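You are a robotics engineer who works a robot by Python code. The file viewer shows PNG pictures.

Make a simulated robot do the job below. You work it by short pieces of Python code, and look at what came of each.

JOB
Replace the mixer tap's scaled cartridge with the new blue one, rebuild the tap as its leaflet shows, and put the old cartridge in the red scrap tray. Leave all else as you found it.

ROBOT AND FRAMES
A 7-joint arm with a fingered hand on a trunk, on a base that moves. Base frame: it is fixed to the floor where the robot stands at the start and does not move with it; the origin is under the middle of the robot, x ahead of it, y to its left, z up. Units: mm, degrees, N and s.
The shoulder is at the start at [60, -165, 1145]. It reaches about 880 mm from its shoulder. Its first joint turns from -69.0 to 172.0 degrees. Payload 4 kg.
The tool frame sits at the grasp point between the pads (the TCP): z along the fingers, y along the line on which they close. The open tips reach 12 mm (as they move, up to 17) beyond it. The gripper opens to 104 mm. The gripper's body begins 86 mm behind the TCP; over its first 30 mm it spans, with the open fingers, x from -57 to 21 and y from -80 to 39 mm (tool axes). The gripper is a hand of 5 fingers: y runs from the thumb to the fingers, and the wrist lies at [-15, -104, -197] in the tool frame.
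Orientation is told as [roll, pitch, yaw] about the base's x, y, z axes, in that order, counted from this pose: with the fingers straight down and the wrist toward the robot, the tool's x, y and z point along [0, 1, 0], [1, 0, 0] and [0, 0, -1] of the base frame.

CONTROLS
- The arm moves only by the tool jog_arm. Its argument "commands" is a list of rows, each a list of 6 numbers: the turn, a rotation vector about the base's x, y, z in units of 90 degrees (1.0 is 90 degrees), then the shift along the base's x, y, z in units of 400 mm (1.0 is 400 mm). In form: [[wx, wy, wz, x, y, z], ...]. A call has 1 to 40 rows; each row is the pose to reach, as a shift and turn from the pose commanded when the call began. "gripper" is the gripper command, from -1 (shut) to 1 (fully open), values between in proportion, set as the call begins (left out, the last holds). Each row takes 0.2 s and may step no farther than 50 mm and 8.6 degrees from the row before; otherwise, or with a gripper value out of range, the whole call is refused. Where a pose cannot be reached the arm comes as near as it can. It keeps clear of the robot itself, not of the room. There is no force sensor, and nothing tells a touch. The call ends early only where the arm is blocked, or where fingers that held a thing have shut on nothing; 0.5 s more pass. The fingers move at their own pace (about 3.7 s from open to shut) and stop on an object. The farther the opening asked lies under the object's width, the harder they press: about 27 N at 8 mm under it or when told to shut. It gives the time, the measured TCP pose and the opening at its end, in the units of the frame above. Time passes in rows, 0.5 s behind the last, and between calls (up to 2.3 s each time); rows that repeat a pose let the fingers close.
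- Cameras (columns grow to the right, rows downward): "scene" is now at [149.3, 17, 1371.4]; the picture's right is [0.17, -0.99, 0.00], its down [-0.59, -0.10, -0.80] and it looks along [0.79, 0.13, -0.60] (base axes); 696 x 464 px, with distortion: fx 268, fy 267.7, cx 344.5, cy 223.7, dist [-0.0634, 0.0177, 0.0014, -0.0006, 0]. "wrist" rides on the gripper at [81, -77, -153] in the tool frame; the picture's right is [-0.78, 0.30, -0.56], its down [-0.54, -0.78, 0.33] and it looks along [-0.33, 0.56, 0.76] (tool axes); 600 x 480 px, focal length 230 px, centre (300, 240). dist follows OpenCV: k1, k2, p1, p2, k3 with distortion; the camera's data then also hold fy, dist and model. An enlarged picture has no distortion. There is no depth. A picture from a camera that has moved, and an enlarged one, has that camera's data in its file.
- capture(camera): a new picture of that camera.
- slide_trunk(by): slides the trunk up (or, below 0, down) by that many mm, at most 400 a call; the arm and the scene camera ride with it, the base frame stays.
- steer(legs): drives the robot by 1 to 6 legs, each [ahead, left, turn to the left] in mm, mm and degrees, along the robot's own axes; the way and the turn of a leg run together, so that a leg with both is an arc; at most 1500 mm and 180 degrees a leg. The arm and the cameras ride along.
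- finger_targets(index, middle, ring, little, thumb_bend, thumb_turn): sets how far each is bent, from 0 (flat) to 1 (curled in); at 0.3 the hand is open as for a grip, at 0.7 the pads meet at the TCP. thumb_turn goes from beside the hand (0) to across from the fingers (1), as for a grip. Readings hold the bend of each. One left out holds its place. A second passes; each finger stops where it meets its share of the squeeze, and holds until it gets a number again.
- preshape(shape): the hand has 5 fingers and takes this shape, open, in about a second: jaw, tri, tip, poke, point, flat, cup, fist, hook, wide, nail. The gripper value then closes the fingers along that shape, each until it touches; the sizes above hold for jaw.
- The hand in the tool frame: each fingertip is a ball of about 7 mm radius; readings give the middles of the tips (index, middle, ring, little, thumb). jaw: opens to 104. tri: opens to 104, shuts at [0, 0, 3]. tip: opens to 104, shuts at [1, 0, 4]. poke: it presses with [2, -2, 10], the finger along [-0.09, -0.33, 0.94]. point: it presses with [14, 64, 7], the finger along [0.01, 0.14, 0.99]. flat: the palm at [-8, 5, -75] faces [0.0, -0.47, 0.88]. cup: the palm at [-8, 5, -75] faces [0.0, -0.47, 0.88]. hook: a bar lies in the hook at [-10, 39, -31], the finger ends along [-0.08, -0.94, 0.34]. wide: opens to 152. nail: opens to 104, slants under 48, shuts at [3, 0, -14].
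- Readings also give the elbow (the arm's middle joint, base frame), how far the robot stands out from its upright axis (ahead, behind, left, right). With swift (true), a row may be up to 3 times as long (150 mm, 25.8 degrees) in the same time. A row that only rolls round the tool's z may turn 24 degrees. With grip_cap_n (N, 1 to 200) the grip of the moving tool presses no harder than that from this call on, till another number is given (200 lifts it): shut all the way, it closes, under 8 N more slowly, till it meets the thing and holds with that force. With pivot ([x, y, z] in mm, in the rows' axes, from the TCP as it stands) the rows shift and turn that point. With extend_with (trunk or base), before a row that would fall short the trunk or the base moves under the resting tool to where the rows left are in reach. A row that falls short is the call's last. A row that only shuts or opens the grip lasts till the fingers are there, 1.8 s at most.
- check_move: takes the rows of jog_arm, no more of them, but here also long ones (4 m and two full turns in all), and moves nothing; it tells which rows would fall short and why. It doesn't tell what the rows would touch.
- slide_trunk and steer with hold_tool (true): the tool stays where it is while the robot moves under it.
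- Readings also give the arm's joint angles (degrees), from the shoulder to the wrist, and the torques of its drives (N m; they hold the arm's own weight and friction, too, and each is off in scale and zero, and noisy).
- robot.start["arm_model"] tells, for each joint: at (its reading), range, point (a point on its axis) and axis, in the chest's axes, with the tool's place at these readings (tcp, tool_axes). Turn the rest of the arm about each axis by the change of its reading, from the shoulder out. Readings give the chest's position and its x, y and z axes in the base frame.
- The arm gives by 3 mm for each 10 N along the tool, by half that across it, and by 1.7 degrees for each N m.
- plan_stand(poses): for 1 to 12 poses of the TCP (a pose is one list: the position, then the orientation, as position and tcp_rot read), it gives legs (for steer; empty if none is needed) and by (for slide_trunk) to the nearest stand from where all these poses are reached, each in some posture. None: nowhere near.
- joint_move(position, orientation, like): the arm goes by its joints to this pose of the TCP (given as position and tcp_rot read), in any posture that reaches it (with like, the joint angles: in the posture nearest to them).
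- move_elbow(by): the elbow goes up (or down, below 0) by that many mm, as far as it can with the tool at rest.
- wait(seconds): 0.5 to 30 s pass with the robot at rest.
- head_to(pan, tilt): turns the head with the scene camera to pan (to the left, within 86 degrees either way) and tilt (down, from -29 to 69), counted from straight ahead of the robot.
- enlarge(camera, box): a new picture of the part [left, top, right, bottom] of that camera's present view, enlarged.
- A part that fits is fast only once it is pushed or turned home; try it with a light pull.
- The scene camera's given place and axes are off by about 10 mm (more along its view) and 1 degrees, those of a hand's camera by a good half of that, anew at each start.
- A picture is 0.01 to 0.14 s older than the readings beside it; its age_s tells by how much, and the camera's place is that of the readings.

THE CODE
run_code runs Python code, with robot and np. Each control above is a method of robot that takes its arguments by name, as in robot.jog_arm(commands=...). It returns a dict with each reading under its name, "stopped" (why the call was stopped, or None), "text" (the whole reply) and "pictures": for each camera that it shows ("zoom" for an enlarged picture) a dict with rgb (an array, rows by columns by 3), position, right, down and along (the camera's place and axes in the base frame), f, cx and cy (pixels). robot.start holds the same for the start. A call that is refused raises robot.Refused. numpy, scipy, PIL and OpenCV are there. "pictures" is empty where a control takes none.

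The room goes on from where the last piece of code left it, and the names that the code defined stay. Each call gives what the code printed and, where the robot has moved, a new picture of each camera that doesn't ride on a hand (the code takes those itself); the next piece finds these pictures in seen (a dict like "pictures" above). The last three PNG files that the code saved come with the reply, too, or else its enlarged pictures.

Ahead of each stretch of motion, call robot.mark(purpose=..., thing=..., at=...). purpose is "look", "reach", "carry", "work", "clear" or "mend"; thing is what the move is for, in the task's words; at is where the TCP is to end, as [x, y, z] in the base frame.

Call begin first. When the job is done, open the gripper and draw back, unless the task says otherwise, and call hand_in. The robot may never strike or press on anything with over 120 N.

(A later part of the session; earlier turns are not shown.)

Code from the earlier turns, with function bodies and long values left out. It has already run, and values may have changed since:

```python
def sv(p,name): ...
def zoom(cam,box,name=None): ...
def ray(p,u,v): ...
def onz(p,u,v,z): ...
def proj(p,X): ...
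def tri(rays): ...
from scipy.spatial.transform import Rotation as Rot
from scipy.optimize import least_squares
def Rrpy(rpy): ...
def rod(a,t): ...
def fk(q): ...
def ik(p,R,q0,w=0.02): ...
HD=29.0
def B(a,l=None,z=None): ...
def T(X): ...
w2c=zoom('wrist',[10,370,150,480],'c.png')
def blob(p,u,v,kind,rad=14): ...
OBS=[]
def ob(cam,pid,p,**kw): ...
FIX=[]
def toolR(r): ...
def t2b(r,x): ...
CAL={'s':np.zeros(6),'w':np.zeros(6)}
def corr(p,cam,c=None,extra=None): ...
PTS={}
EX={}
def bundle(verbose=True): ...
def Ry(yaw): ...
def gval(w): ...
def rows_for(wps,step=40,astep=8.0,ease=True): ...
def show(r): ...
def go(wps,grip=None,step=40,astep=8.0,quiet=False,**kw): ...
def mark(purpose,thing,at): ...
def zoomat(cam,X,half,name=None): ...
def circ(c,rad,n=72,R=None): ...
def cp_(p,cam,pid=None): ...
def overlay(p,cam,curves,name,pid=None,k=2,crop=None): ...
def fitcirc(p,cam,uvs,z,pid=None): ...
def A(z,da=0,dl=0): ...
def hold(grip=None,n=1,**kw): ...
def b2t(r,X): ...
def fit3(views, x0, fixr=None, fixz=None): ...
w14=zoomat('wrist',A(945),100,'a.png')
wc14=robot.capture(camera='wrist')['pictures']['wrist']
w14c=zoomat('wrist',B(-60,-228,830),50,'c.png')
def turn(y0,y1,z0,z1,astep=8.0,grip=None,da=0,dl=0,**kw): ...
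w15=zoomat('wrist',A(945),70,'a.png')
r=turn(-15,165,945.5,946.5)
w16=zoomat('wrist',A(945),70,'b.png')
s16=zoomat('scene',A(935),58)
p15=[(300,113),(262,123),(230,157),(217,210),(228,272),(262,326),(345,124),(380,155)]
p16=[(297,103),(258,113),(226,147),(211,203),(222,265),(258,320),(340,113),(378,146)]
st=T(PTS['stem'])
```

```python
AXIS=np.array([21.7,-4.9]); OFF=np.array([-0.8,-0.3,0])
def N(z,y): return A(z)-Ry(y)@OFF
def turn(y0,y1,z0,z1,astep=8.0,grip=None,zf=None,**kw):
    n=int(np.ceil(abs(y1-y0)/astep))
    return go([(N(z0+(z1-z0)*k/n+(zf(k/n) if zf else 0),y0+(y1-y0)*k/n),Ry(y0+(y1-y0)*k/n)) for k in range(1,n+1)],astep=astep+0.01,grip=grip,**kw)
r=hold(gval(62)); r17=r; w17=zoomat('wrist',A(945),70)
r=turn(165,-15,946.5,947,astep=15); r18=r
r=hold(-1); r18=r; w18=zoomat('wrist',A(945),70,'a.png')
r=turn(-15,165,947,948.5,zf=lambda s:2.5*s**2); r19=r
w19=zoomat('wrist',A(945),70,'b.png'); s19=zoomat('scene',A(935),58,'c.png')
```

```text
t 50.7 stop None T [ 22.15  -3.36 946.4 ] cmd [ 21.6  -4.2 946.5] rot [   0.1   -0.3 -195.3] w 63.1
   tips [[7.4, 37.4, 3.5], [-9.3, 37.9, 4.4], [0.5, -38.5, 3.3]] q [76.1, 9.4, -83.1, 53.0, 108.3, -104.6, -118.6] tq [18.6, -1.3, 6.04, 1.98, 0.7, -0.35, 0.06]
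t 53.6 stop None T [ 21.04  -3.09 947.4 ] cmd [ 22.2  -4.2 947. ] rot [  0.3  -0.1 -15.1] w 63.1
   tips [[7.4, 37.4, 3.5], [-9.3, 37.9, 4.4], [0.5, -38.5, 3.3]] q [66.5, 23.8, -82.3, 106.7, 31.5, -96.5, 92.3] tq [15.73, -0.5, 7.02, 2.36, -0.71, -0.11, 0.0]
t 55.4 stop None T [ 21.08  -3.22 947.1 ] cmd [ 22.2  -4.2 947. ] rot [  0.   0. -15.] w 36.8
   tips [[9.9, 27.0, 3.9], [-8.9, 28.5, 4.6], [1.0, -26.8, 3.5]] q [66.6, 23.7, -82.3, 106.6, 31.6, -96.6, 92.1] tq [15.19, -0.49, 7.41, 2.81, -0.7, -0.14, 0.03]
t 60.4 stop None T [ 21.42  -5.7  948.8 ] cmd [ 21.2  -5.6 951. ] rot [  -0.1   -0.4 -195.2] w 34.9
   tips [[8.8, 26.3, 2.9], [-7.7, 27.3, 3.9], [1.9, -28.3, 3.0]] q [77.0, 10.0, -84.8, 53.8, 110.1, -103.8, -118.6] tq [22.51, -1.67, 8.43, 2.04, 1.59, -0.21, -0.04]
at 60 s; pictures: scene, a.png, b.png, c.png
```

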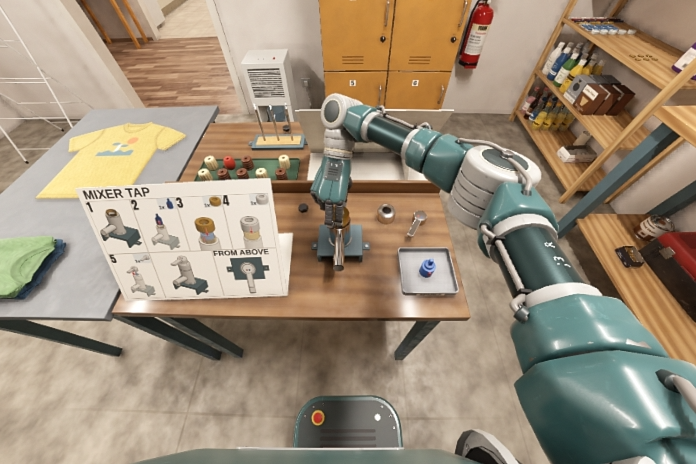

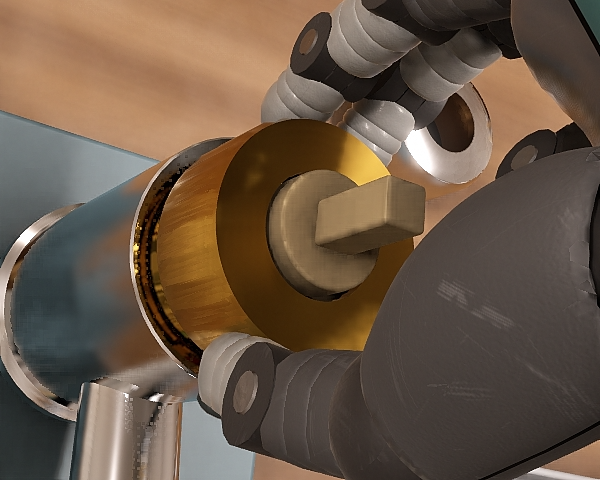

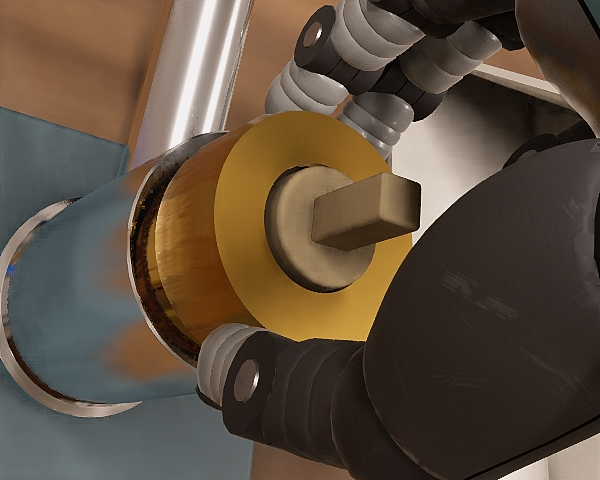

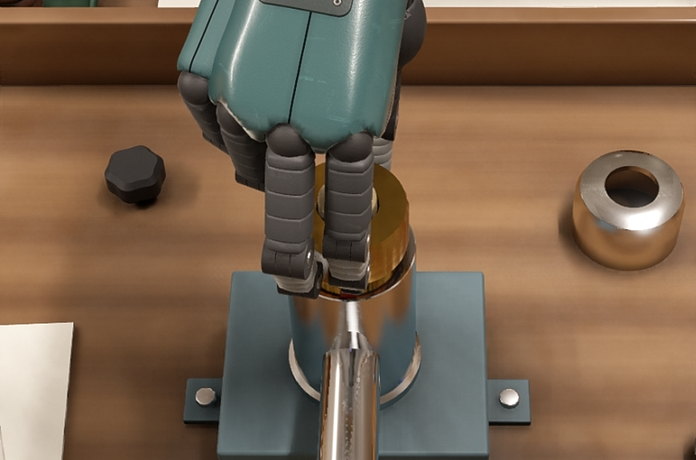

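```python
r=go([(N(949,165),Ry(165))],grip=gval(62),quiet=True); r20=r; w20=zoomat('wrist',A(945),70)
r=turn(165,-15,949,948.5,astep=15,quiet=True)
r=hold(-1); r21=r; w21=zoomat('wrist',A(945),70,'a.png')
r=turn(-15,165,948.5,950,zf=lambda s:2.5*s**2); r22=r
w22=zoomat('wrist',A(945),70,'b.png'); s22=zoomat('scene',A(935),58,'c.png')
```

```text
t 66.5 stop None T [ 21.77  -3.84 947.2 ] cmd [ 22.2  -4.2 948.5] rot [  0.1  -0.1 -14.9] w 36.0
   tips [[9.0, 26.1, 4.2], [-9.1, 26.1, 4.6], [0.3, -30.8, 2.4]] q [69.4, 24.2, -85.5, 106.7, 33.7, -95.0, 94.3] tq [15.43, -0.15, 7.29, 2.88, -0.41, -0.23, -0.04]
t 71.5 stop None T [ 21.07  -4.48 949.2 ] cmd [ 21.2  -5.6 952.5] rot [  -0.1   -0.2 -194.9] w 34.5
   tips [[9.0, 26.1, 4.2], [-9.5, 26.5, 4.7], [-0.1, -29.2, 3.3]] q [78.5, 10.3, -87.8, 54.3, 112.8, -102.5, -119.2] tq [23.39, -0.63, 8.1, 0.69, 0.79, -0.45, -0.01]
at 72 s; pictures: scene, a.png, b.png, c.png
```

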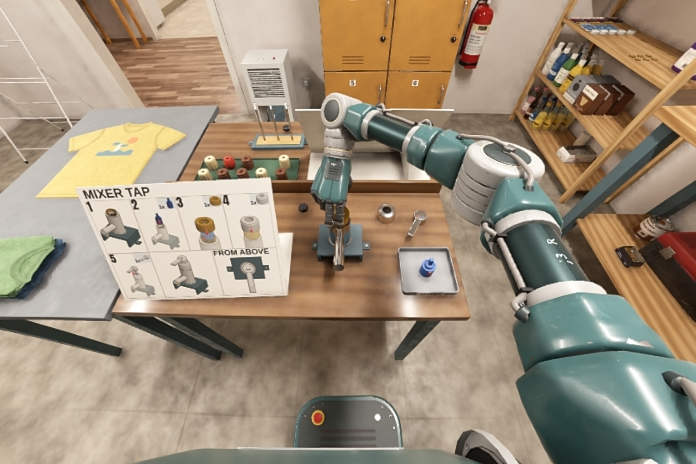

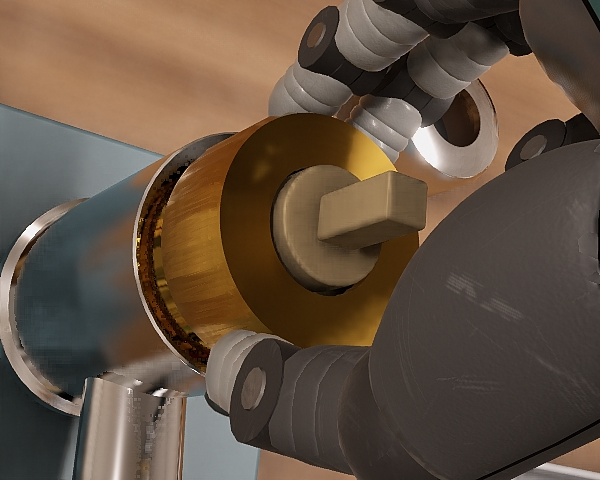

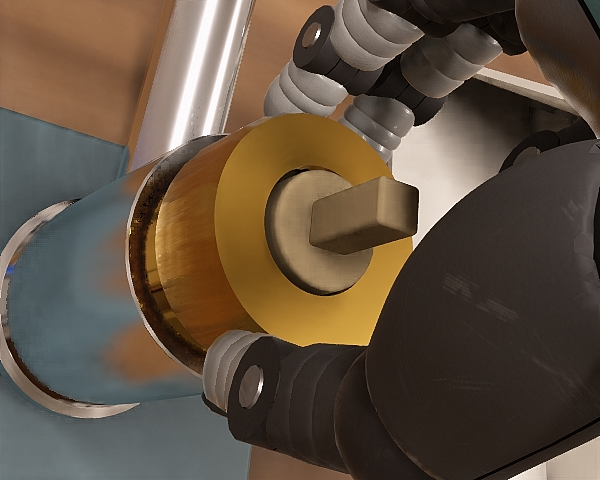

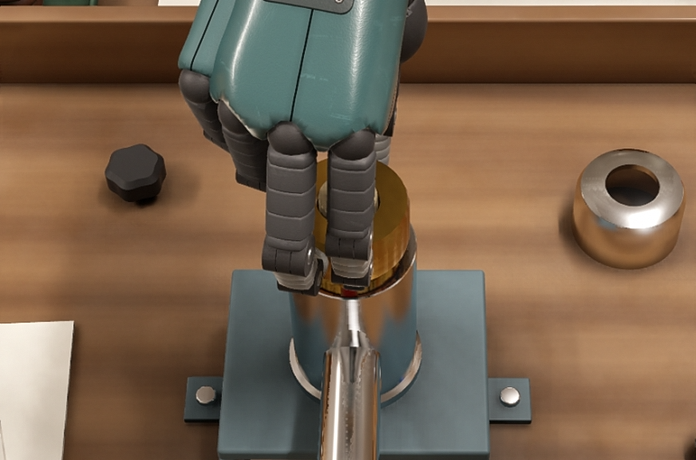

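```python
from scipy.ndimage import map_coordinates, gaussian_filter
def edges(q,c,rad,angs,srch=6,R=None,minG=6):
    im=gaussian_filter(q['rgb'].astype(float),(0.8,0.8,0)); out=[]
    for t in np.radians(angs):
        d=np.array([np.cos(t),np.sin(t),0]); tg=np.array([-d[1],d[0],0])
        if R is not None: d=R@d; tg=R@tg
        p0,p1,p2=proj(q,[c+rad*d,c+rad*d+0.1*tg,c+(rad+0.1)*d]); tt=(p1-p0)/np.linalg.norm(p1-p0); n=np.array([tt[1],-tt[0]])
        s=np.arange(-srch,srch+0.01,0.25); P=p0+s[:,None]*n
        pr=np.mean([[map_coordinates(im[...,k],[P[:,1]+j*tt[1],P[:,0]+j*tt[0]],order=1) for k in range(3)] for j in (-1,0,1)],0)
        g=gaussian_filter(np.linalg.norm(np.gradient(pr,0.25,axis=1),axis=0),2); i=g.argmax()
        if g[i]>minG and 0<i<len(s)-1: out.append(P[i])
    return np.array(out)
def camang(q,c): d=q['position']-c; return np.degrees(np.arctan2(d[1],d[0]))
def efit(q,a,l,z,rad,rel,free_r=False,srch=(7,3),minG=5):
    x=np.array([a,l,rad],float)
    for sr in srch:
        c=B(x[0],x[1],z); E=edges(q,c,x[2],camang(q,c)+np.array(rel),sr,minG=minG)
        P=T(np.array([onz(q,u,v,z) for u,v in E]))[:,:2]
        s=least_squares(lambda y:np.r_[np.linalg.norm(P-y[:2],axis=1)-y[2],0 if free_r else 100*(y[2]-rad)],x,loss='cauchy',f_scale=0.15); x=s.x
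    return x,len(E),round(float(np.median(np.abs(s.fun))),2)
for n,w in dict(w15=w15,w16=w16,w17=w17,w18=w18,w19=w19,w20=w20,w21=w21,w22=w22).items():
    q=corr(w,'w'); b=efit(q,21.7,-4.9,925.5,27.3,np.arange(-95,55,4)); t=efit(q,21.7,-4.9,954,23.5,np.arange(-160,60,4))
    d=T(q['position'])-[21.7,-4.9,954]; h=np.linalg.norm(d[:2]); dd=(t[0]-b[0])[:2]
    print(n,b,t,'z',round(954-dd@d[:2]/h*d[2]/h,2),'side',round(float(np.cross(d[:2]/h,dd)),2))
```

```text
w15 (array([21.71, -4.7 , 27.3 ]), 34, 0.05) (array([20.9 , -3.55, 23.5 ]), 52, 0.06) z 952.2 side 0.17
w16 (array([19.9 , -5.41, 27.3 ]), 33, 0.06) (array([20.28, -6.25, 23.5 ]), 51, 0.03) z 952.81 side -0.04
w17 (array([21.02, -5.92, 27.3 ]), 37, 0.07) (array([21.61, -6.72, 23.5 ]), 55, 0.07) z 952.71 side 0.14
w18 (array([21.32, -5.16, 27.3 ]), 33, 0.06) (array([20.81, -4.31, 23.5 ]), 52, 0.05) z 952.71 side 0.05
w19 (array([21.09, -5.46, 27.3 ]), 36, 0.06) (array([21.36, -5.91, 23.5 ]), 51, 0.04) z 953.31 side 0.03
w20 (array([21.4 , -4.32, 27.3 ]), 37, 0.05) (array([21.54, -4.68, 23.5 ]), 52, 0.03) z 953.49 side -0.04
w21 (array([22.29, -4.97, 27.3 ]), 35, 0.06) (array([22.12, -4.51, 23.5 ]), 52, 0.03) z 953.36 side -0.06
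w22 (array([21.09, -6.14, 27.3 ]), 35, 0.06) (array([21.08, -6.32, 23.5 ]), 51, 0.03) z 953.8 side -0.09
at 72 s; pictures: none, as the robot has not moved
```

```python
def nutz(w,z0=954):
    q=corr(w,'w'); b=efit(q,21.7,-4.9,925.5,27.3,np.arange(-95,55,4)); t=efit(q,21.7,-4.9,z0,23.5,np.arange(-160,60,4))
    d=T(q['position'])-[21.7,-4.9,z0]; h=np.linalg.norm(d[:2]); dd=(t[0]-b[0])[:2]
    z=z0-dd@d[:2]/h*d[2]/h
    print('   nut top z',round(z,2),'side',round(float((d[0]*dd[1]-d[1]*dd[0])/h),2),b,t); return z
r=go([(N(949.3,165),Ry(165))],grip=gval(62),quiet=True)
r=turn(165,-15,949.3,948.5,astep=15,quiet=True)
r=hold(-1); r23=r; w23=zoomat('wrist',A(945),70); nutz(w23)
r=turn(-15,165,948.5,949,zf=lambda s:2.0*s**2); r24=r
w24=zoomat('wrist',A(945),70,'b.png'); nutz(w24)
```

```text
t 77.5 stop None T [ 22.03  -6.04 948.8 ] cmd [ 22.2  -4.2 948.5] rot [ -0.1   0.3 -14.9] w 35.9
   tips [[9.6, 26.0, 4.7], [-9.2, 27.4, 4.3], [0.3, -29.5, 2.9]] q [72.4, 24.3, -88.6, 106.7, 36.3, -93.6, 96.4] tq [15.43, -0.83, 7.42, 2.25, -0.63, -0.18, -0.01]
   nut top z 953.74 side -0.01 (array([22.09, -5.4 , 27.3 ]), 36, 0.08) (array([22.  , -5.23, 23.5 ]), 52, 0.03)
t 82.6 stop None T [ 20.98  -5.46 949.9 ] cmd [ 21.2  -5.6 951. ] rot [  -0.2   -0.2 -195. ] w 35.0
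   tips [[8.0, 26.0, 4.1], [-9.2, 27.4, 4.3], [-0.1, -28.2, 3.4]] q [79.3, 10.2, -89.5, 54.2, 114.2, -101.7, -119.5] tq [21.62, -1.5, 7.47, 1.16, 0.99, -0.49, 0.05]
   nut top z 954.09 side -1.88 (array([21.98, -5.31, 27.3 ]), 26, 0.24) (array([20.28, -6.11, 23.5 ]), 53, 0.05)
at 83 s; pictures: scene, b.png
```

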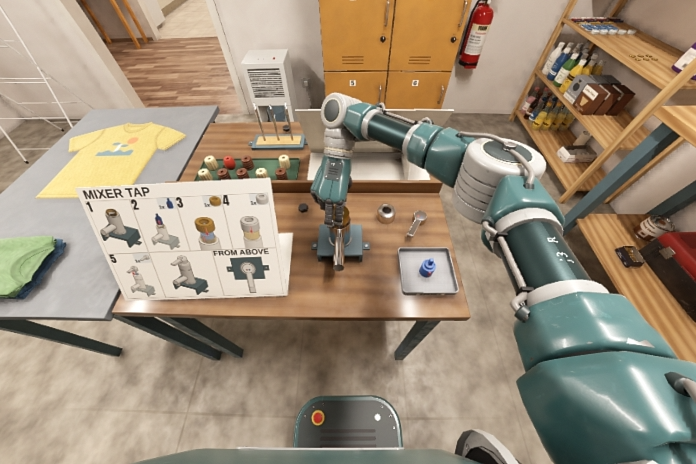

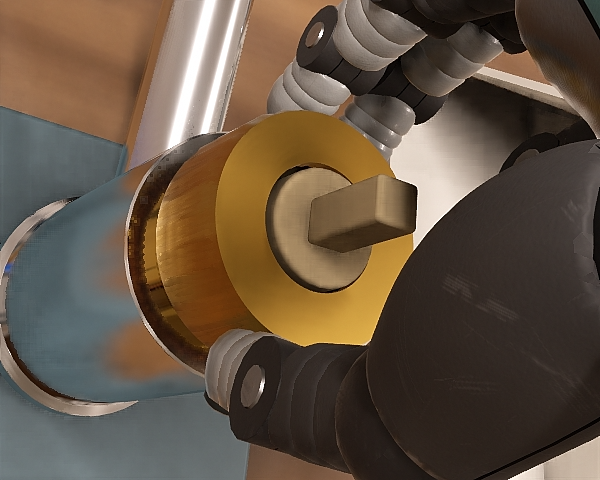

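```python
def nutz(w,z0=954):
    q=corr(w,'w'); t=efit(q,21.7,-4.9,z0,23.5,np.arange(-160,60,4),srch=(12,6,3)); b=efit(q,t[0][0],t[0][1],925.5,27.3,np.arange(-95,55,4),srch=(5,3))
    d=T(q['position'])-[21.7,-4.9,z0]; h=np.linalg.norm(d[:2]); dd=(t[0]-b[0])[:2]
    z=z0-dd@d[:2]/h*d[2]/h
    print('   nut top z',round(z,2),'side',round(float((d[0]*dd[1]-d[1]*dd[0])/h),2),b,t); return z
nutz(w24)
r=go([(N(953.5,165),Ry(165))]); r25=r
w25=zoomat('wrist',A(945),70,'b.png'); nutz(w25,955)
```

```text
nut top z 954.69 side -0.24 (array([20.74, -6.47, 27.3 ]), 37, 0.06) (array([20.29, -6.12, 23.5 ]), 51, 0.06)
t 83.0 stop None T [ 21.03  -5.37 950.2 ] cmd [ 21.2  -5.6 953.5] rot [   0.1   -0.3 -195. ] w 35.1
   tips [[7.9, 27.2, 3.7], [-8.9, 26.9, 5.1], [-0.1, -28.2, 3.4]] q [79.4, 10.1, -89.5, 54.1, 114.1, -101.8, -119.2] tq [23.38, -0.71, 8.96, 1.34, 1.28, -0.57, 0.06]
   nut top z 954.77 side -0.11 (array([21.22, -5.83, 27.3 ]), 37, 0.06) (array([21.21, -6.04, 23.5 ]), 54, 0.05)
at 83 s; pictures: scene, b.png
```

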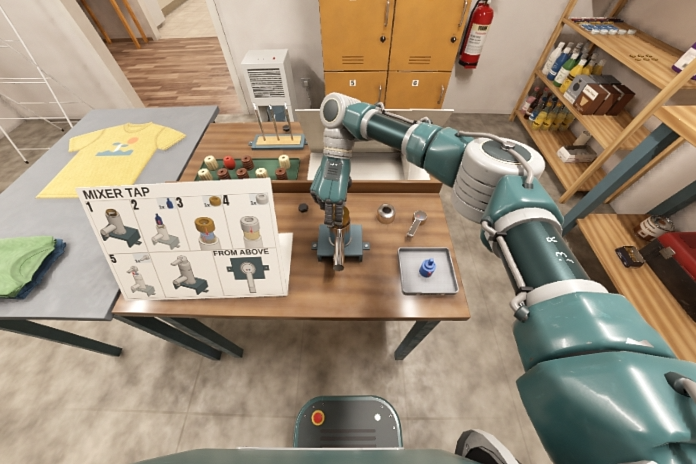

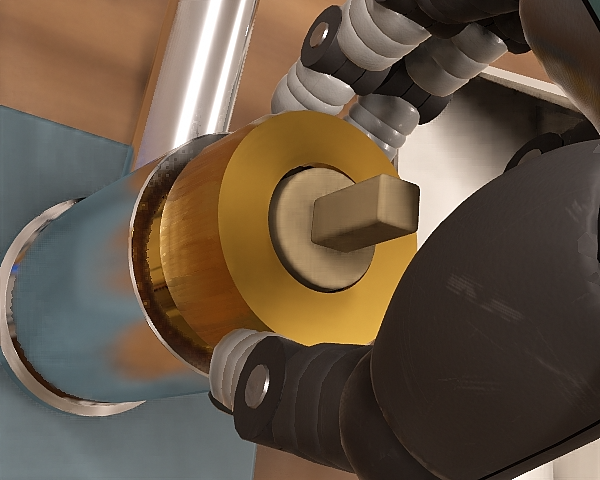

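```python
def stroke(z):
    go([(N(z+0.5,165),Ry(165))],grip=gval(62),quiet=True)
    turn(165,-15,z+0.5,z,astep=15,quiet=True)
    ra=hold(-1); wa=zoomat('wrist',A(945),70,'a.png'); za=nutz(wa,z+6)
    zm=ra['position'][2]
    rb=turn(-15,165,z,zm+0.7,zf=lambda s:3.0*s**2)
    wb=zoomat('wrist',A(945),70,'b.png'); zb=nutz(wb,z+7)
    return ra,rb,wa,wb,za,zb
k5=stroke(949)
```

```text
t 88.5 stop None T [ 22.13  -3.81 947.8 ] cmd [ 22.2  -4.2 949. ] rot [ -0.1   0.2 -15. ] w 36.4
   tips [[9.6, 25.7, 4.0], [-7.8, 26.6, 4.6], [0.9, -29.0, 3.7]] q [75.2, 24.0, -91.9, 106.5, 38.3, -92.0, 98.6] tq [15.77, -0.54, 7.66, 1.66, -0.69, -0.12, -0.01]
   nut top z 954.92 side -0.26 (array([21.1 , -5.58, 27.3 ]), 35, 0.06) (array([21.3, -5.4, 23.5]), 55, 0.03)
t 93.5 stop None T [ 21.36  -7.26 950.9 ] cmd [ 21.2  -5.6 951.5] rot [  -0.2   -0.1 -195.2] w 35.0
   tips [[7.8, 25.9, 3.8], [-9.1, 27.0, 3.8], [-0.2, -29.2, 2.7]] q [79.7, 10.4, -90.6, 54.4, 115.1, -100.9, -119.5] tq [21.38, -1.97, 7.88, 1.18, 1.34, 0.11, -0.06]
   nut top z 955.44 side -0.01 (array([20.78, -6.56, 27.3 ]), 36, 0.06) (array([20.97, -6.96, 23.5 ]), 49, 0.05)
at 93 s; pictures: scene, a.png, b.png
```

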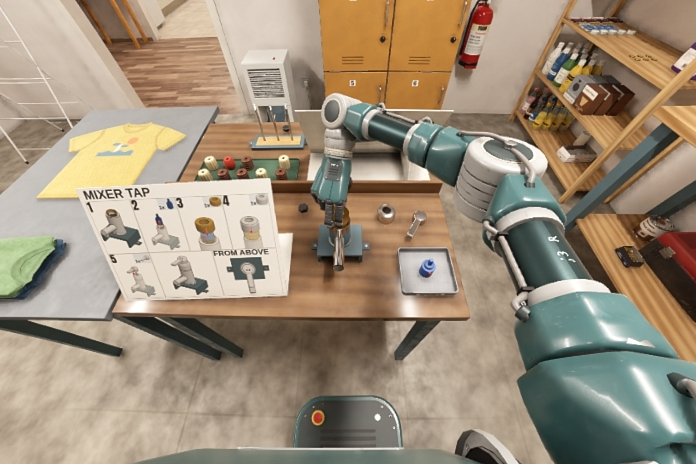

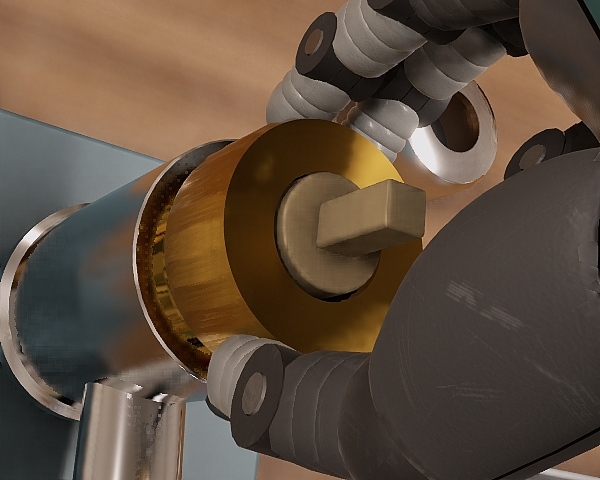

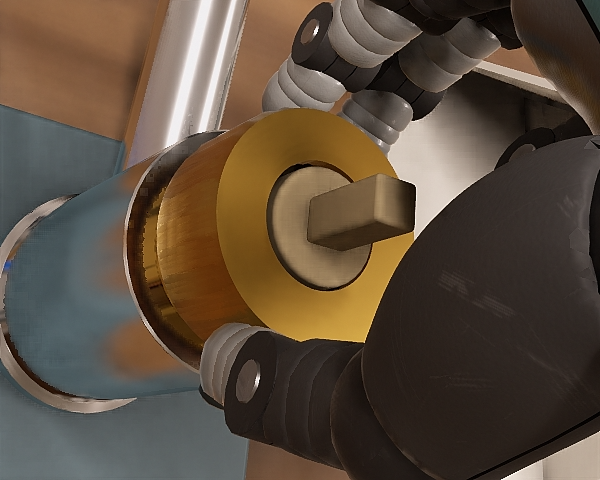

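```python
def stroke(z):
    go([(N(z+0.5,165),Ry(165))],grip=gval(62),quiet=True)
    turn(165,-15,z+0.5,z,astep=15,quiet=True)
    ra=hold(-1); wa=zoomat('wrist',A(945),70,'a.png'); za=nutz(wa,z+6)
    rb=turn(-15,165,z,z+0.7,zf=lambda s:2.8*s**2)
    wb=zoomat('wrist',A(945),70,'b.png'); zb=nutz(wb,z+7)
    return ra,rb,wa,wb,za,zb
k6=stroke(949.5)
```

```text
t 100.2 stop None T [ 22.68  -3.43 950.  ] cmd [ 22.2  -4.2 949.5] rot [  0.    0.  -15.1] w 37.1
   tips [[9.4, 26.2, 4.1], [-7.7, 27.4, 4.2], [1.0, -29.7, 3.0]] q [75.3, 24.1, -92.1, 106.6, 37.9, -92.0, 98.9] tq [16.0, -1.17, 7.8, 1.87, -0.65, -0.12, 0.03]
   nut top z 955.54 side -0.2 (array([22.66, -6.15, 27.3 ]), 35, 0.05) (array([22.85, -6.08, 23.5 ]), 53, 0.04)
t 105.2 stop None T [ 21.9   -5.05 950.3 ] cmd [ 21.2  -5.6 953. ] rot [  -0.2   -0.2 -195. ] w 35.7
   tips [[9.4, 26.2, 4.1], [-9.7, 26.5, 3.9], [1.1, -28.0, 2.3]] q [79.9, 10.3, -90.9, 54.2, 115.5, -101.0, -119.8] tq [23.12, -0.9, 8.36, 0.4, 0.73, 0.27, -0.13]
   nut top z 956.43 side -0.13 (array([19.21, -4.76, 27.3 ]), 34, 0.05) (array([19.12, -4.87, 23.5 ]), 52, 0.06)
at 105 s; pictures: scene, a.png, b.png
```

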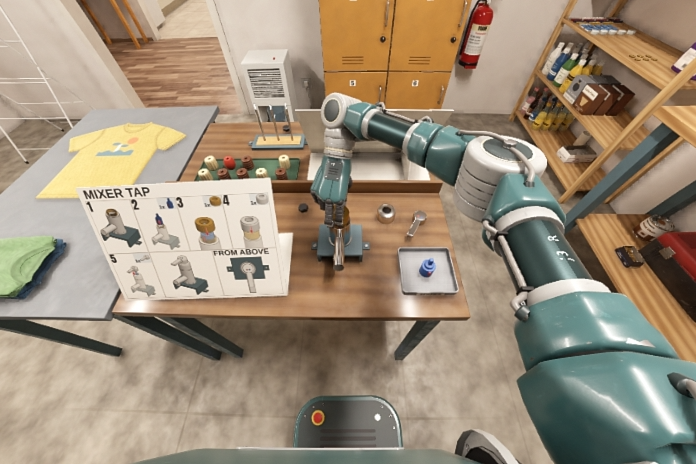

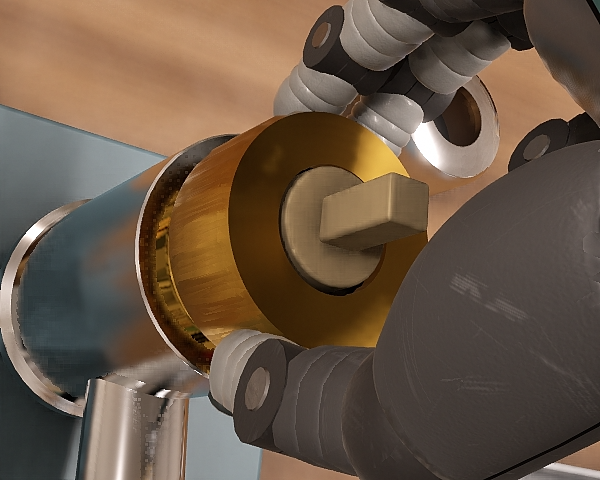

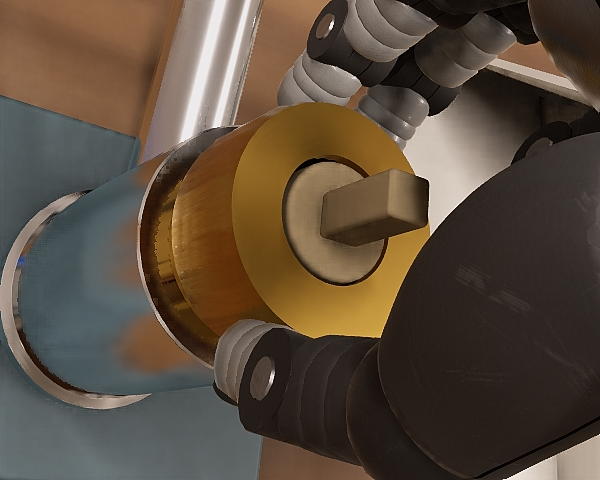

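```python
k7=stroke(950.2)
```

```text
t 112.0 stop None T [ 23.5   -4.22 950.7 ] cmd [ 22.2  -4.2 950.2] rot [ -0.1   0.2 -14.8] w 36.9
   tips [[8.9, 24.9, 3.9], [-8.9, 26.3, 4.4], [-0.1, -29.6, 2.9]] q [74.7, 24.1, -91.1, 106.5, 37.9, -92.2, 97.9] tq [15.83, -0.76, 7.56, 1.82, -0.6, -0.15, -0.03]
   nut top z 956.34 side 0.24 (array([22.77, -5.84, 27.3 ]), 36, 0.06) (array([22.6 , -6.05, 23.5 ]), 53, 0.01)
t 117.2 stop None T [ 22.54  -4.72 953.6 ] cmd [ 21.2  -5.6 953.7] rot [   0.2   -0.4 -194.8] w 35.5
   tips [[9.7, 27.2, 4.2], [-9.1, 27.5, 3.9], [0.0, -28.5, 3.4]] q [80.0, 9.9, -90.5, 53.5, 115.2, -101.8, -119.9] tq [19.88, -0.26, 6.4, 1.09, 0.7, -0.29, 0.07]
   nut top z 955.68 side 0.67 (array([19.94, -2.23, 27.3 ]), 20, 0.16) (array([21.09, -2.92, 23.5 ]), 39, 0.09)
at 117 s; pictures: scene, a.png, b.png
```

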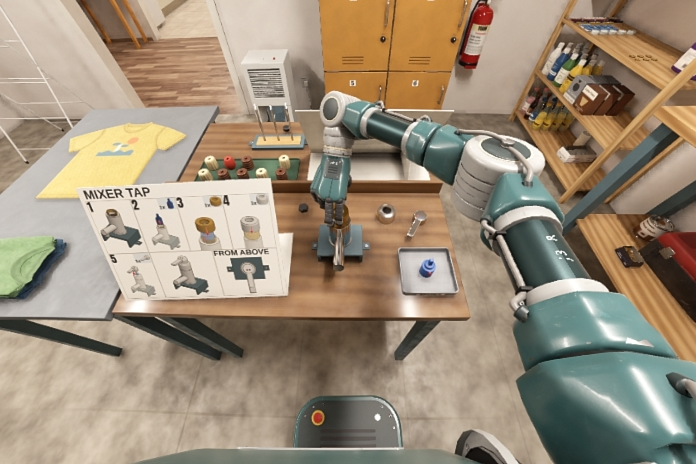

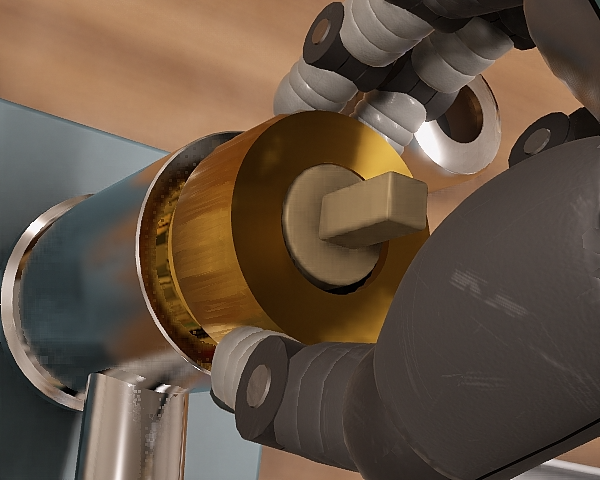

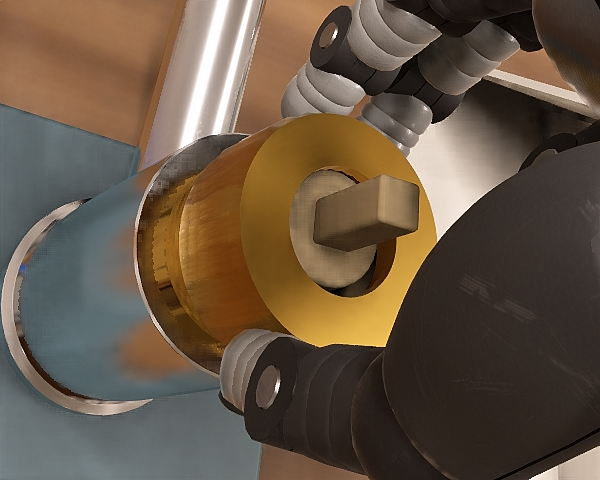

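```python
NUT=(-95,-100)
mark('carry','brass nut',B(*NUT,817))
r=go([(N(975,165),Ry(165),7),(N(1010,165),Ry(165),17)]); r26=r
w26=zoomat('wrist',A(980),110,'a.png'); s26=zoomat('scene',A(950),58,'b.png')
```

```text
t 119.0 stop None T [  21.68   -6.07 1008.9 ] cmd [  21.2   -5.6 1010. ] rot [   0.2   -0.4 -194.9] w 35.5
   tips [[9.7, 27.2, 4.2], [-9.1, 27.5, 3.9], [0.0, -28.5, 3.4]] q [85.0, 11.2, -89.1, 56.7, 118.7, -105.1, -115.9] tq [18.91, -0.39, 6.64, 0.57, 0.83, -0.44, 0.05]
at 119 s; pictures: scene, a.png, b.png
```

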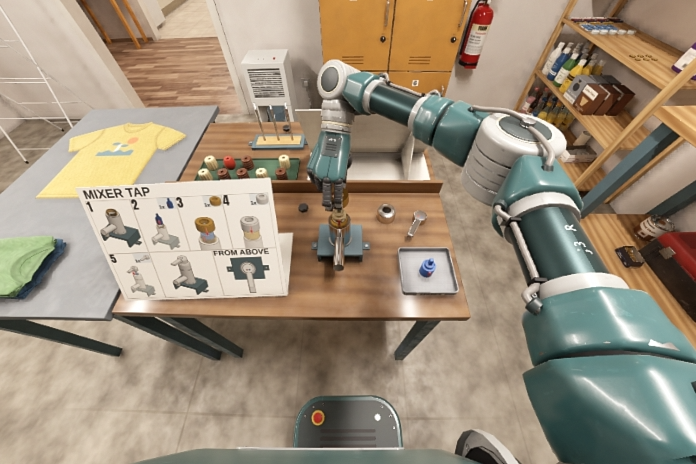

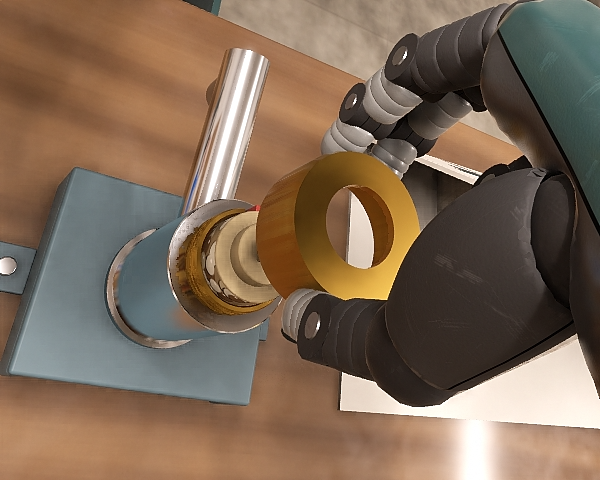

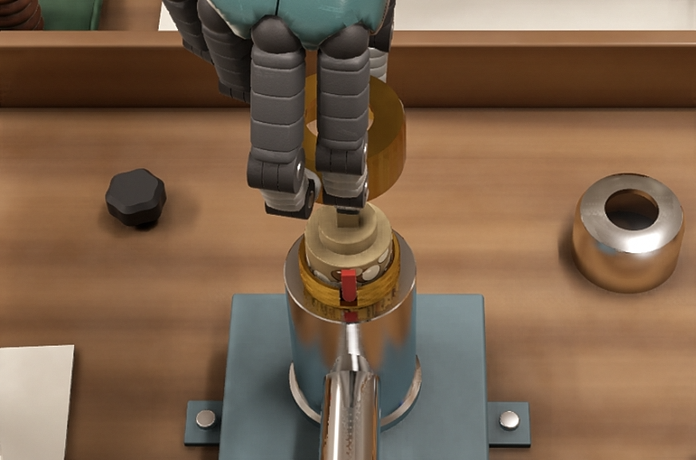

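```python
Rt=toolR(r26)
overlay(w26,'w',[circ(t2b(r26,[-1,-0.3,z]),rr,R=Rt) for z,rr in [(-6.2,23.5),(-6.2,12.5),(16.3,24.3)]],'c.png')
r=go([(B(-30,-65,1000),Ry(155)),(B(-85,-98,945),Ry(140)),(B(*NUT,875),Ry(135)),(B(*NUT,833),Ry(135),21),(B(*NUT,816.5),Ry(135),6)]); r27=r
w27=zoomat('wrist',B(*NUT,820),100,'a.png'); s27=zoomat('scene',A(935),58,'b.png')
```

```text
t 121.8 stop None T [-94.94 -99.9  816.8 ] cmd [ -95.  -100.   816.5] rot [  0.   -0.5 134.9] w 35.5
   tips [[9.7, 27.2, 4.2], [-9.1, 27.5, 3.9], [0.0, -28.5, 3.4]] q [64.2, 40.1, -94.3, 88.8, 109.6, -68.7, -96.6] tq [14.6, 1.78, 6.8, 2.8, 0.79, 0.01, 0.05]
at 122 s; pictures: scene, c.png, a.png, b.png
```

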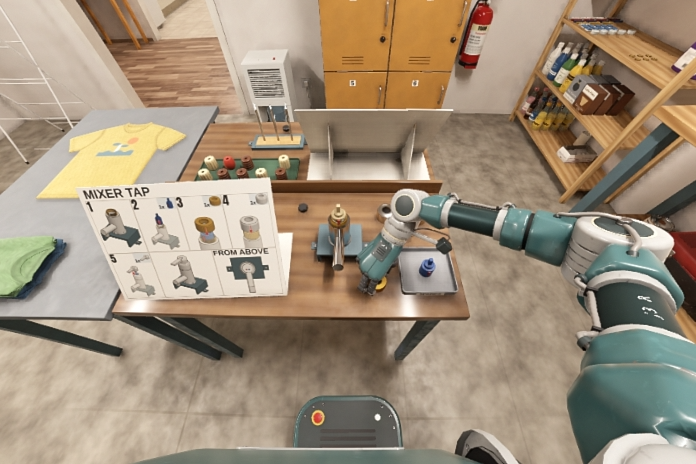

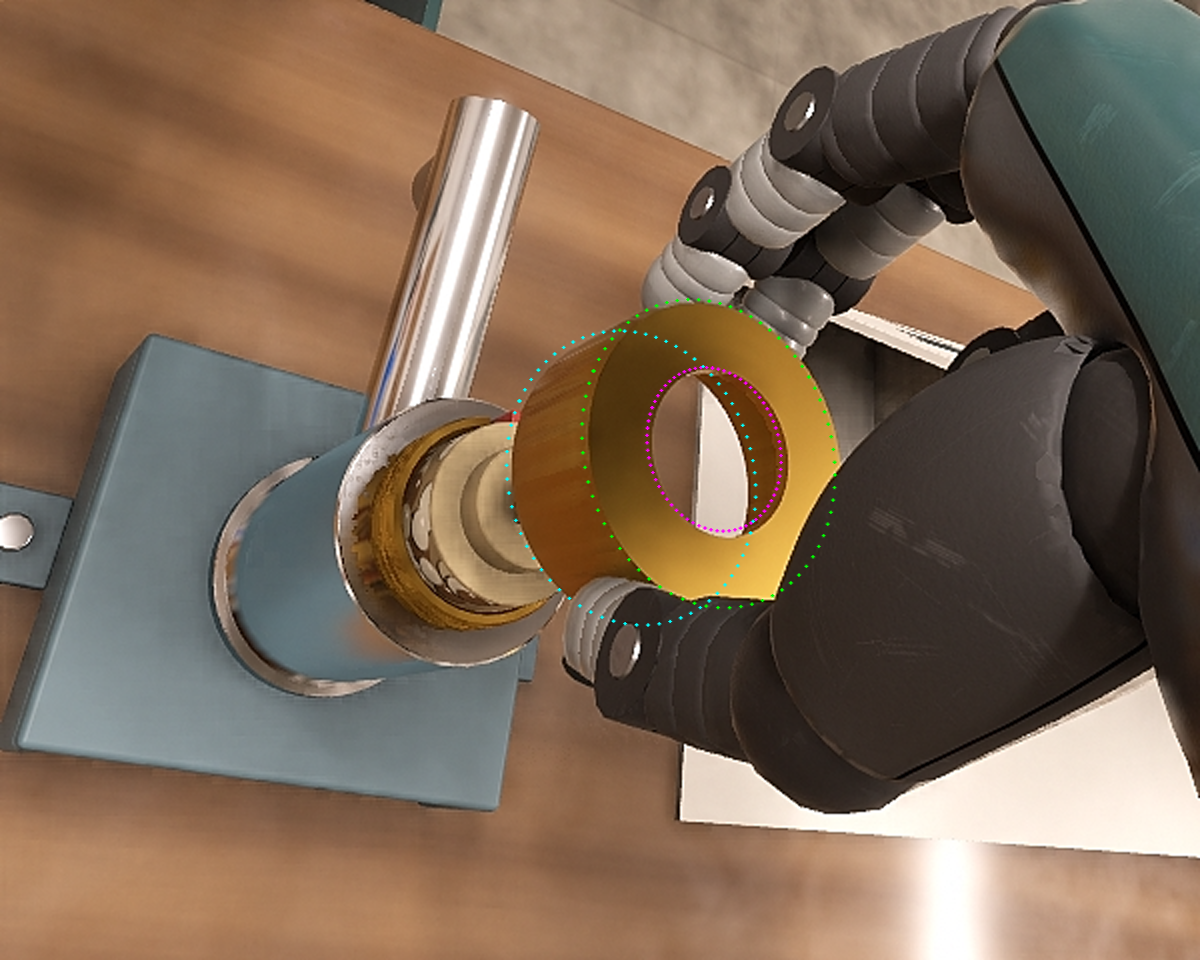

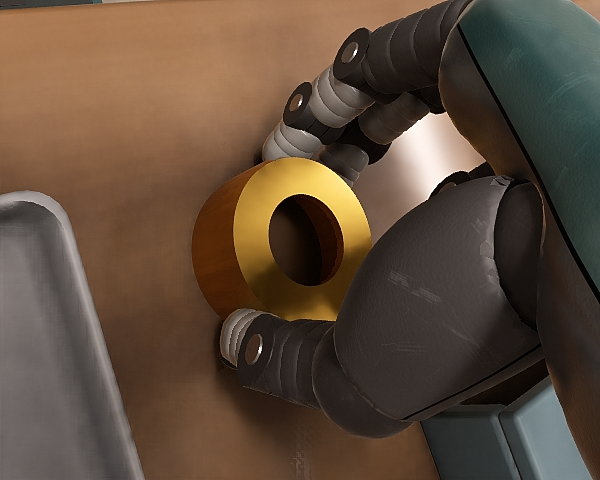

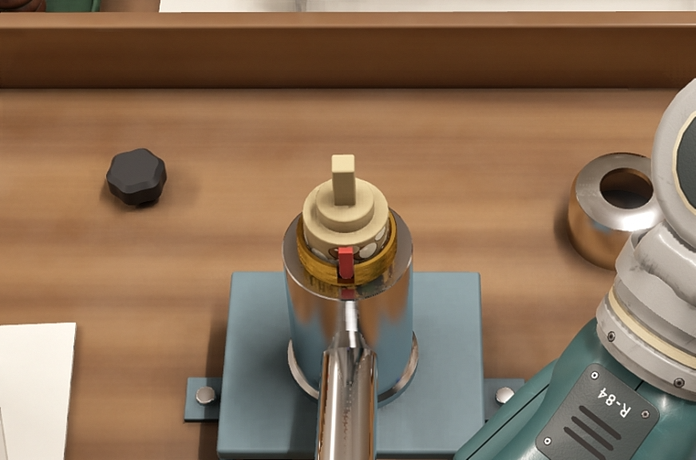

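```python
mark('clear','brass nut',B(*NUT,870))
r=hold(gval(60),quiet=True)
r=go([(B(*NUT,860),Ry(135),20)],quiet=True); r28=r; w28=zoomat('wrist',B(*NUT,815),70); s28=zoomat('scene',B(*NUT,815),58); w28c=zoomat('wrist',B(-60,-228,830),60)
mark('reach','old cartridge',A(947))
r=go([(B(-75,-100,940),Ry(115)),(B(-20,-60,1000),Ry(95))],grip=gval(54)); r29=r
w29=zoomat('wrist',A(945),50,'a.png'); s29=zoomat('scene',A(935),58); w29c=zoomat('wrist',B(-60,-228,830),50,'b.png'); s29c=zoomat('scene',B(-70,-180,820),58,'c.png')
```

```text
t 126.1 stop None T [-17.7  -59.36 998.3 ] cmd [ -20.  -60. 1000.] rot [ 0.2  0.  94.8] w 53.8
   tips [[8.9, 34.1, 4.3], [-8.4, 34.4, 3.8], [0.0, -34.6, 3.1]] q [82.1, 44.8, -88.9, 99.6, 110.2, -59.4, -48.0] tq [14.77, 0.35, 8.53, 1.13, 0.52, 0.58, 0.01]
at 126 s; pictures: scene, a.png, b.png, c.png
```

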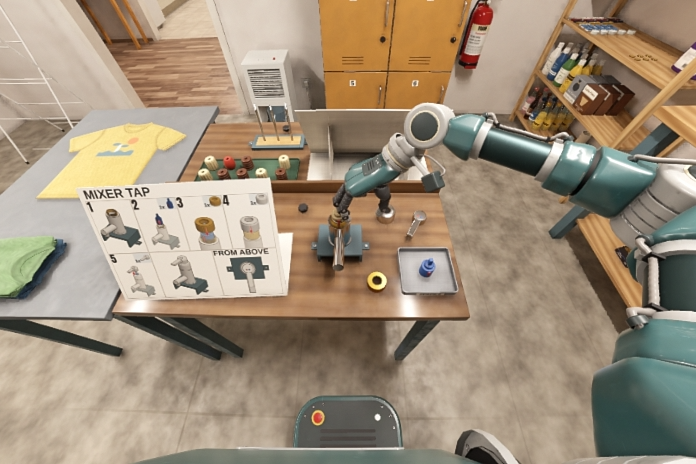

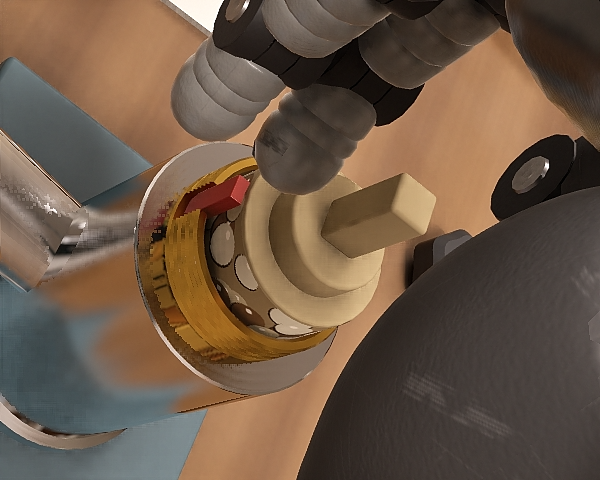

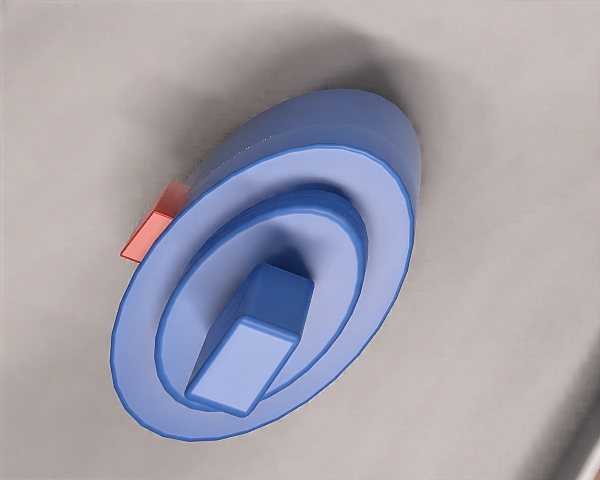

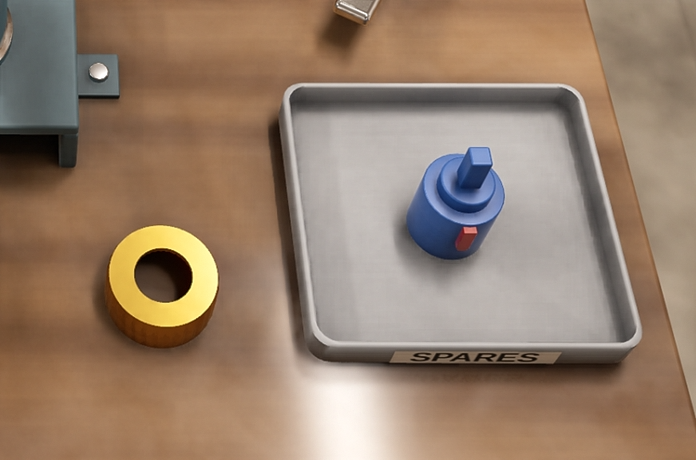

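```python
import inspect
def bundle(verbose=True):
    names=sorted({o[3] for o in OBS}); pids=sorted({(o[0],o[1]) for o in OBS}|{(o[0],o[1]) for o in FIX},key=str)
    for n in names:
        if n not in PTS: PTS[n]=tri([ray(o[2],o[4],o[5]) for o in OBS if o[3]==n])[0]
    ALL=[(o[0],o[1],o[2],names.index(o[3]),o[4],o[5],o[6]/o[2]['f']) for o in OBS]+[(o[0],o[1],o[2],len(names)+k,o[4],o[5],o[6]/np.linalg.norm(o[3]-o[2]['position'])) for k,o in enumerate(FIX)]
    XF=np.array([o[3] for o in FIX]).reshape(-1,3)
    Rs=np.array([np.c_[o[2]['right'],o[2]['down'],o[2]['along']] for o in ALL]); Ps=np.array([o[2]['position'] for o in ALL])
    D=np.array([Rs[k].T@ray(o[2],o[4],o[5])[1] for k,o in enumerate(ALL)]); D=D[:,:2]/D[:,2:]
    ci=np.array([0 if o[0]=='s' else 1 for o in ALL]); pi=np.array([pids.index((o[0],o[1])) for o in ALL]); ni=np.array([o[3] for o in ALL]); sg=np.array([o[6] for o in ALL])
    use=np.array([0. if (o[0]=='w' and o[3]>=len(names)) else 1. for o in ALL])[:,None]
    SE=np.array([[.8,.8,.8,.1,.1,.1] if p[0]=='w' else [.5,.5,.5,.08,.08,.08] for p in pids])
    def res(x):
        C=x[:12].reshape(2,6); E=x[12:12+6*len(pids)].reshape(-1,6); X=np.r_[x[12+6*len(pids):].reshape(-1,3),XF]
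        c=C[ci]+E[pi]*use
        Y=np.einsum('kji,kj->ki',Rs,X[ni]-Ps)-c[:,:3]
        Y=Rot.from_rotvec(-np.radians(c[:,3:])).apply(Y)
        e=(Y[:,:2]/Y[:,2:]-D)/sg[:,None]
        return np.r_[e.ravel(),C[0]/[7,7,12,.7,.7,.7],C[1]/[4,4,7,.5,.5,.5],(E/SE).ravel()]
    x0=np.r_[CAL['s'],CAL['w'],np.zeros(6*len(pids)),np.array([PTS[n] for n in names]).ravel()]
    s=least_squares(res,x0,loss='soft_l1',f_scale=2)
    x=s.x; CAL['s']=x[:6];CAL['w']=x[6:12]
    sd=np.sqrt(np.diag(np.linalg.pinv(s.jac.T@s.jac)))
    for k,pid in enumerate(pids): EX[pid]=x[12+6*k:18+6*k]
    for k,n in enumerate(names): PTS[n]=x[12+6*len(pids)+3*k:][:3]
    if verbose:
        print('cal',CAL,'\nsd',sd[:12])
        e=s.fun[:2*len(ALL)].reshape(-1,2); print('rms',np.sqrt((e**2).mean()))
        for k,o in enumerate(ALL):
            if np.abs(e[k]).max()>2.5: print('  out',o[0],o[1],names[o[3]] if o[3]<len(names) else 'fix',e[k])
        for k,n in enumerate(names): print(n,T(PTS[n]),sd[12+6*len(pids)+3*k:][:3])
ob('w',29,w29,stem=(413.5,202.5,2)); ob('s',27,s27,stem=(343,163),scL=(205,395),foot=(75,323))
ob('w',14,w14c,bstem=(440,276,1.5)); ob('w',29,w29c,bstem=(243,366,2)); ob('s',29,s29c,bstem=(481,156.5),scR=(98,71)); ob('w',2,w2c,bstem=(242,373,1.5))
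ob('w',18,w18,stem=(406,206,2)); ob('w',19,w19,stem=(400,202,2)); ob('w',22,w22,stem=(398,206,2)); ob('w',21,w21,stem=(408,201,2))
bundle()
st=T(PTS['stem']); bs=T(PTS['bstem'])
def box(c,R,x0,x1,y0,y1,z0,z1,n=10):
    P=[]; s=np.linspace(0,1,n)
    for z in (z0,z1):
        for y in (y0,y1): P+=[(x0+(x1-x0)*t,y,z) for t in s]
        for x in (x0,x1): P+=[(x,y0+(y1-y0)*t,z) for t in s]
    for x in (x0,x1):
        for y in (y0,y1): P+=[(x,y,z0+(z1-z0)*t) for t in s]
    return c+np.array(P)@R.T
def Rz(d): return Rot.from_euler('z',d,degrees=True).as_matrix()
def cart(top,ang,R=None):
    R=Rz(HD+180+ang) if R is None else R
    zz=R[:,2]
    return [box(top,R,-4.5,4.5,-4.5,4.5,-22,0),circ(top-22*zz,12,R=R),circ(top-31*zz,17.5,R=R),circ(top-65*zz,17.5,R=R),box(top,R,17.5,21,-2.5,2.5,-48,-33)]
overlay(w29,'w',cart(PTS['stem'],-0.5)+[np.r_[circ(B(st[0],st[1],936.5),21),circ(B(st[0],st[1],925.5),27.3)]],'a.png',29,k=3,crop=(120,120,460,410))
overlay(w14c,'w',cart(PTS['bstem'],0),'b.png',14,k=3,crop=(150,130,480,380)); overlay(w29c,'w',cart(PTS['bstem'],0),'c.png',29,crop=(80,60,450,460))
```

```text
cal {'s': array([ 4.15,  2.98,  2.37,  0.43, -0.57,  0.52]), 'w': array([ 0.63, -2.16, -9.1 , -0.39, -0.66, -0.09])} 
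sd [1.6  1.83 1.48 0.16 0.14 0.13 0.58 0.57 0.85 0.11 0.12 0.12]
rms 0.41076175194385817
BL [ 71.59  54.26 839.11] [0.91 1.01 1.57]
BR [ 69.19 -65.2  839.83] [0.74 0.69 1.55]
blue [ 14.67  -9.62 986.33] [0.5  0.5  1.01]
blue2 [ 104.69 -242.89  823.13] [1.56 0.75 2.41]
bstem [ -62.11 -230.59  868.81] [0.78 0.7  1.45]
btn [-383.63   91.28  259.73] [ 4.18  2.73 16.69]
foot [ 68.36 135.9  802.3 ] [0.73 1.08 2.  ]
lBL [-137.43  546.93  803.63] [1.92 2.79 4.05]
lBR [-123.89  128.94  805.03] [1.65 1.43 3.06]
lTL [  10.37  549.45 1065.89] [1.85 3.   2.25]
lTR [  27.49  133.89 1065.67] [1.4  1.43 1.72]
red [ 14.78   0.36 986.42] [0.48 0.5  1.  ]
red2 [ 109.72 -234.24  823.33] [1.5  0.78 2.3 ]
scL [ 22.1   67.31 807.12] [0.83 0.79 1.84]
scR [ 20.19 -76.6  806.23] [0.54 0.48 1.19]
spout [-92.93  -3.27 894.33] [1.31 0.85 2.34]
stem [ 21.76  -5.1  978.58] [0.33 0.31 0.73]
at 126 s; pictures: a.png, b.png, c.png
```

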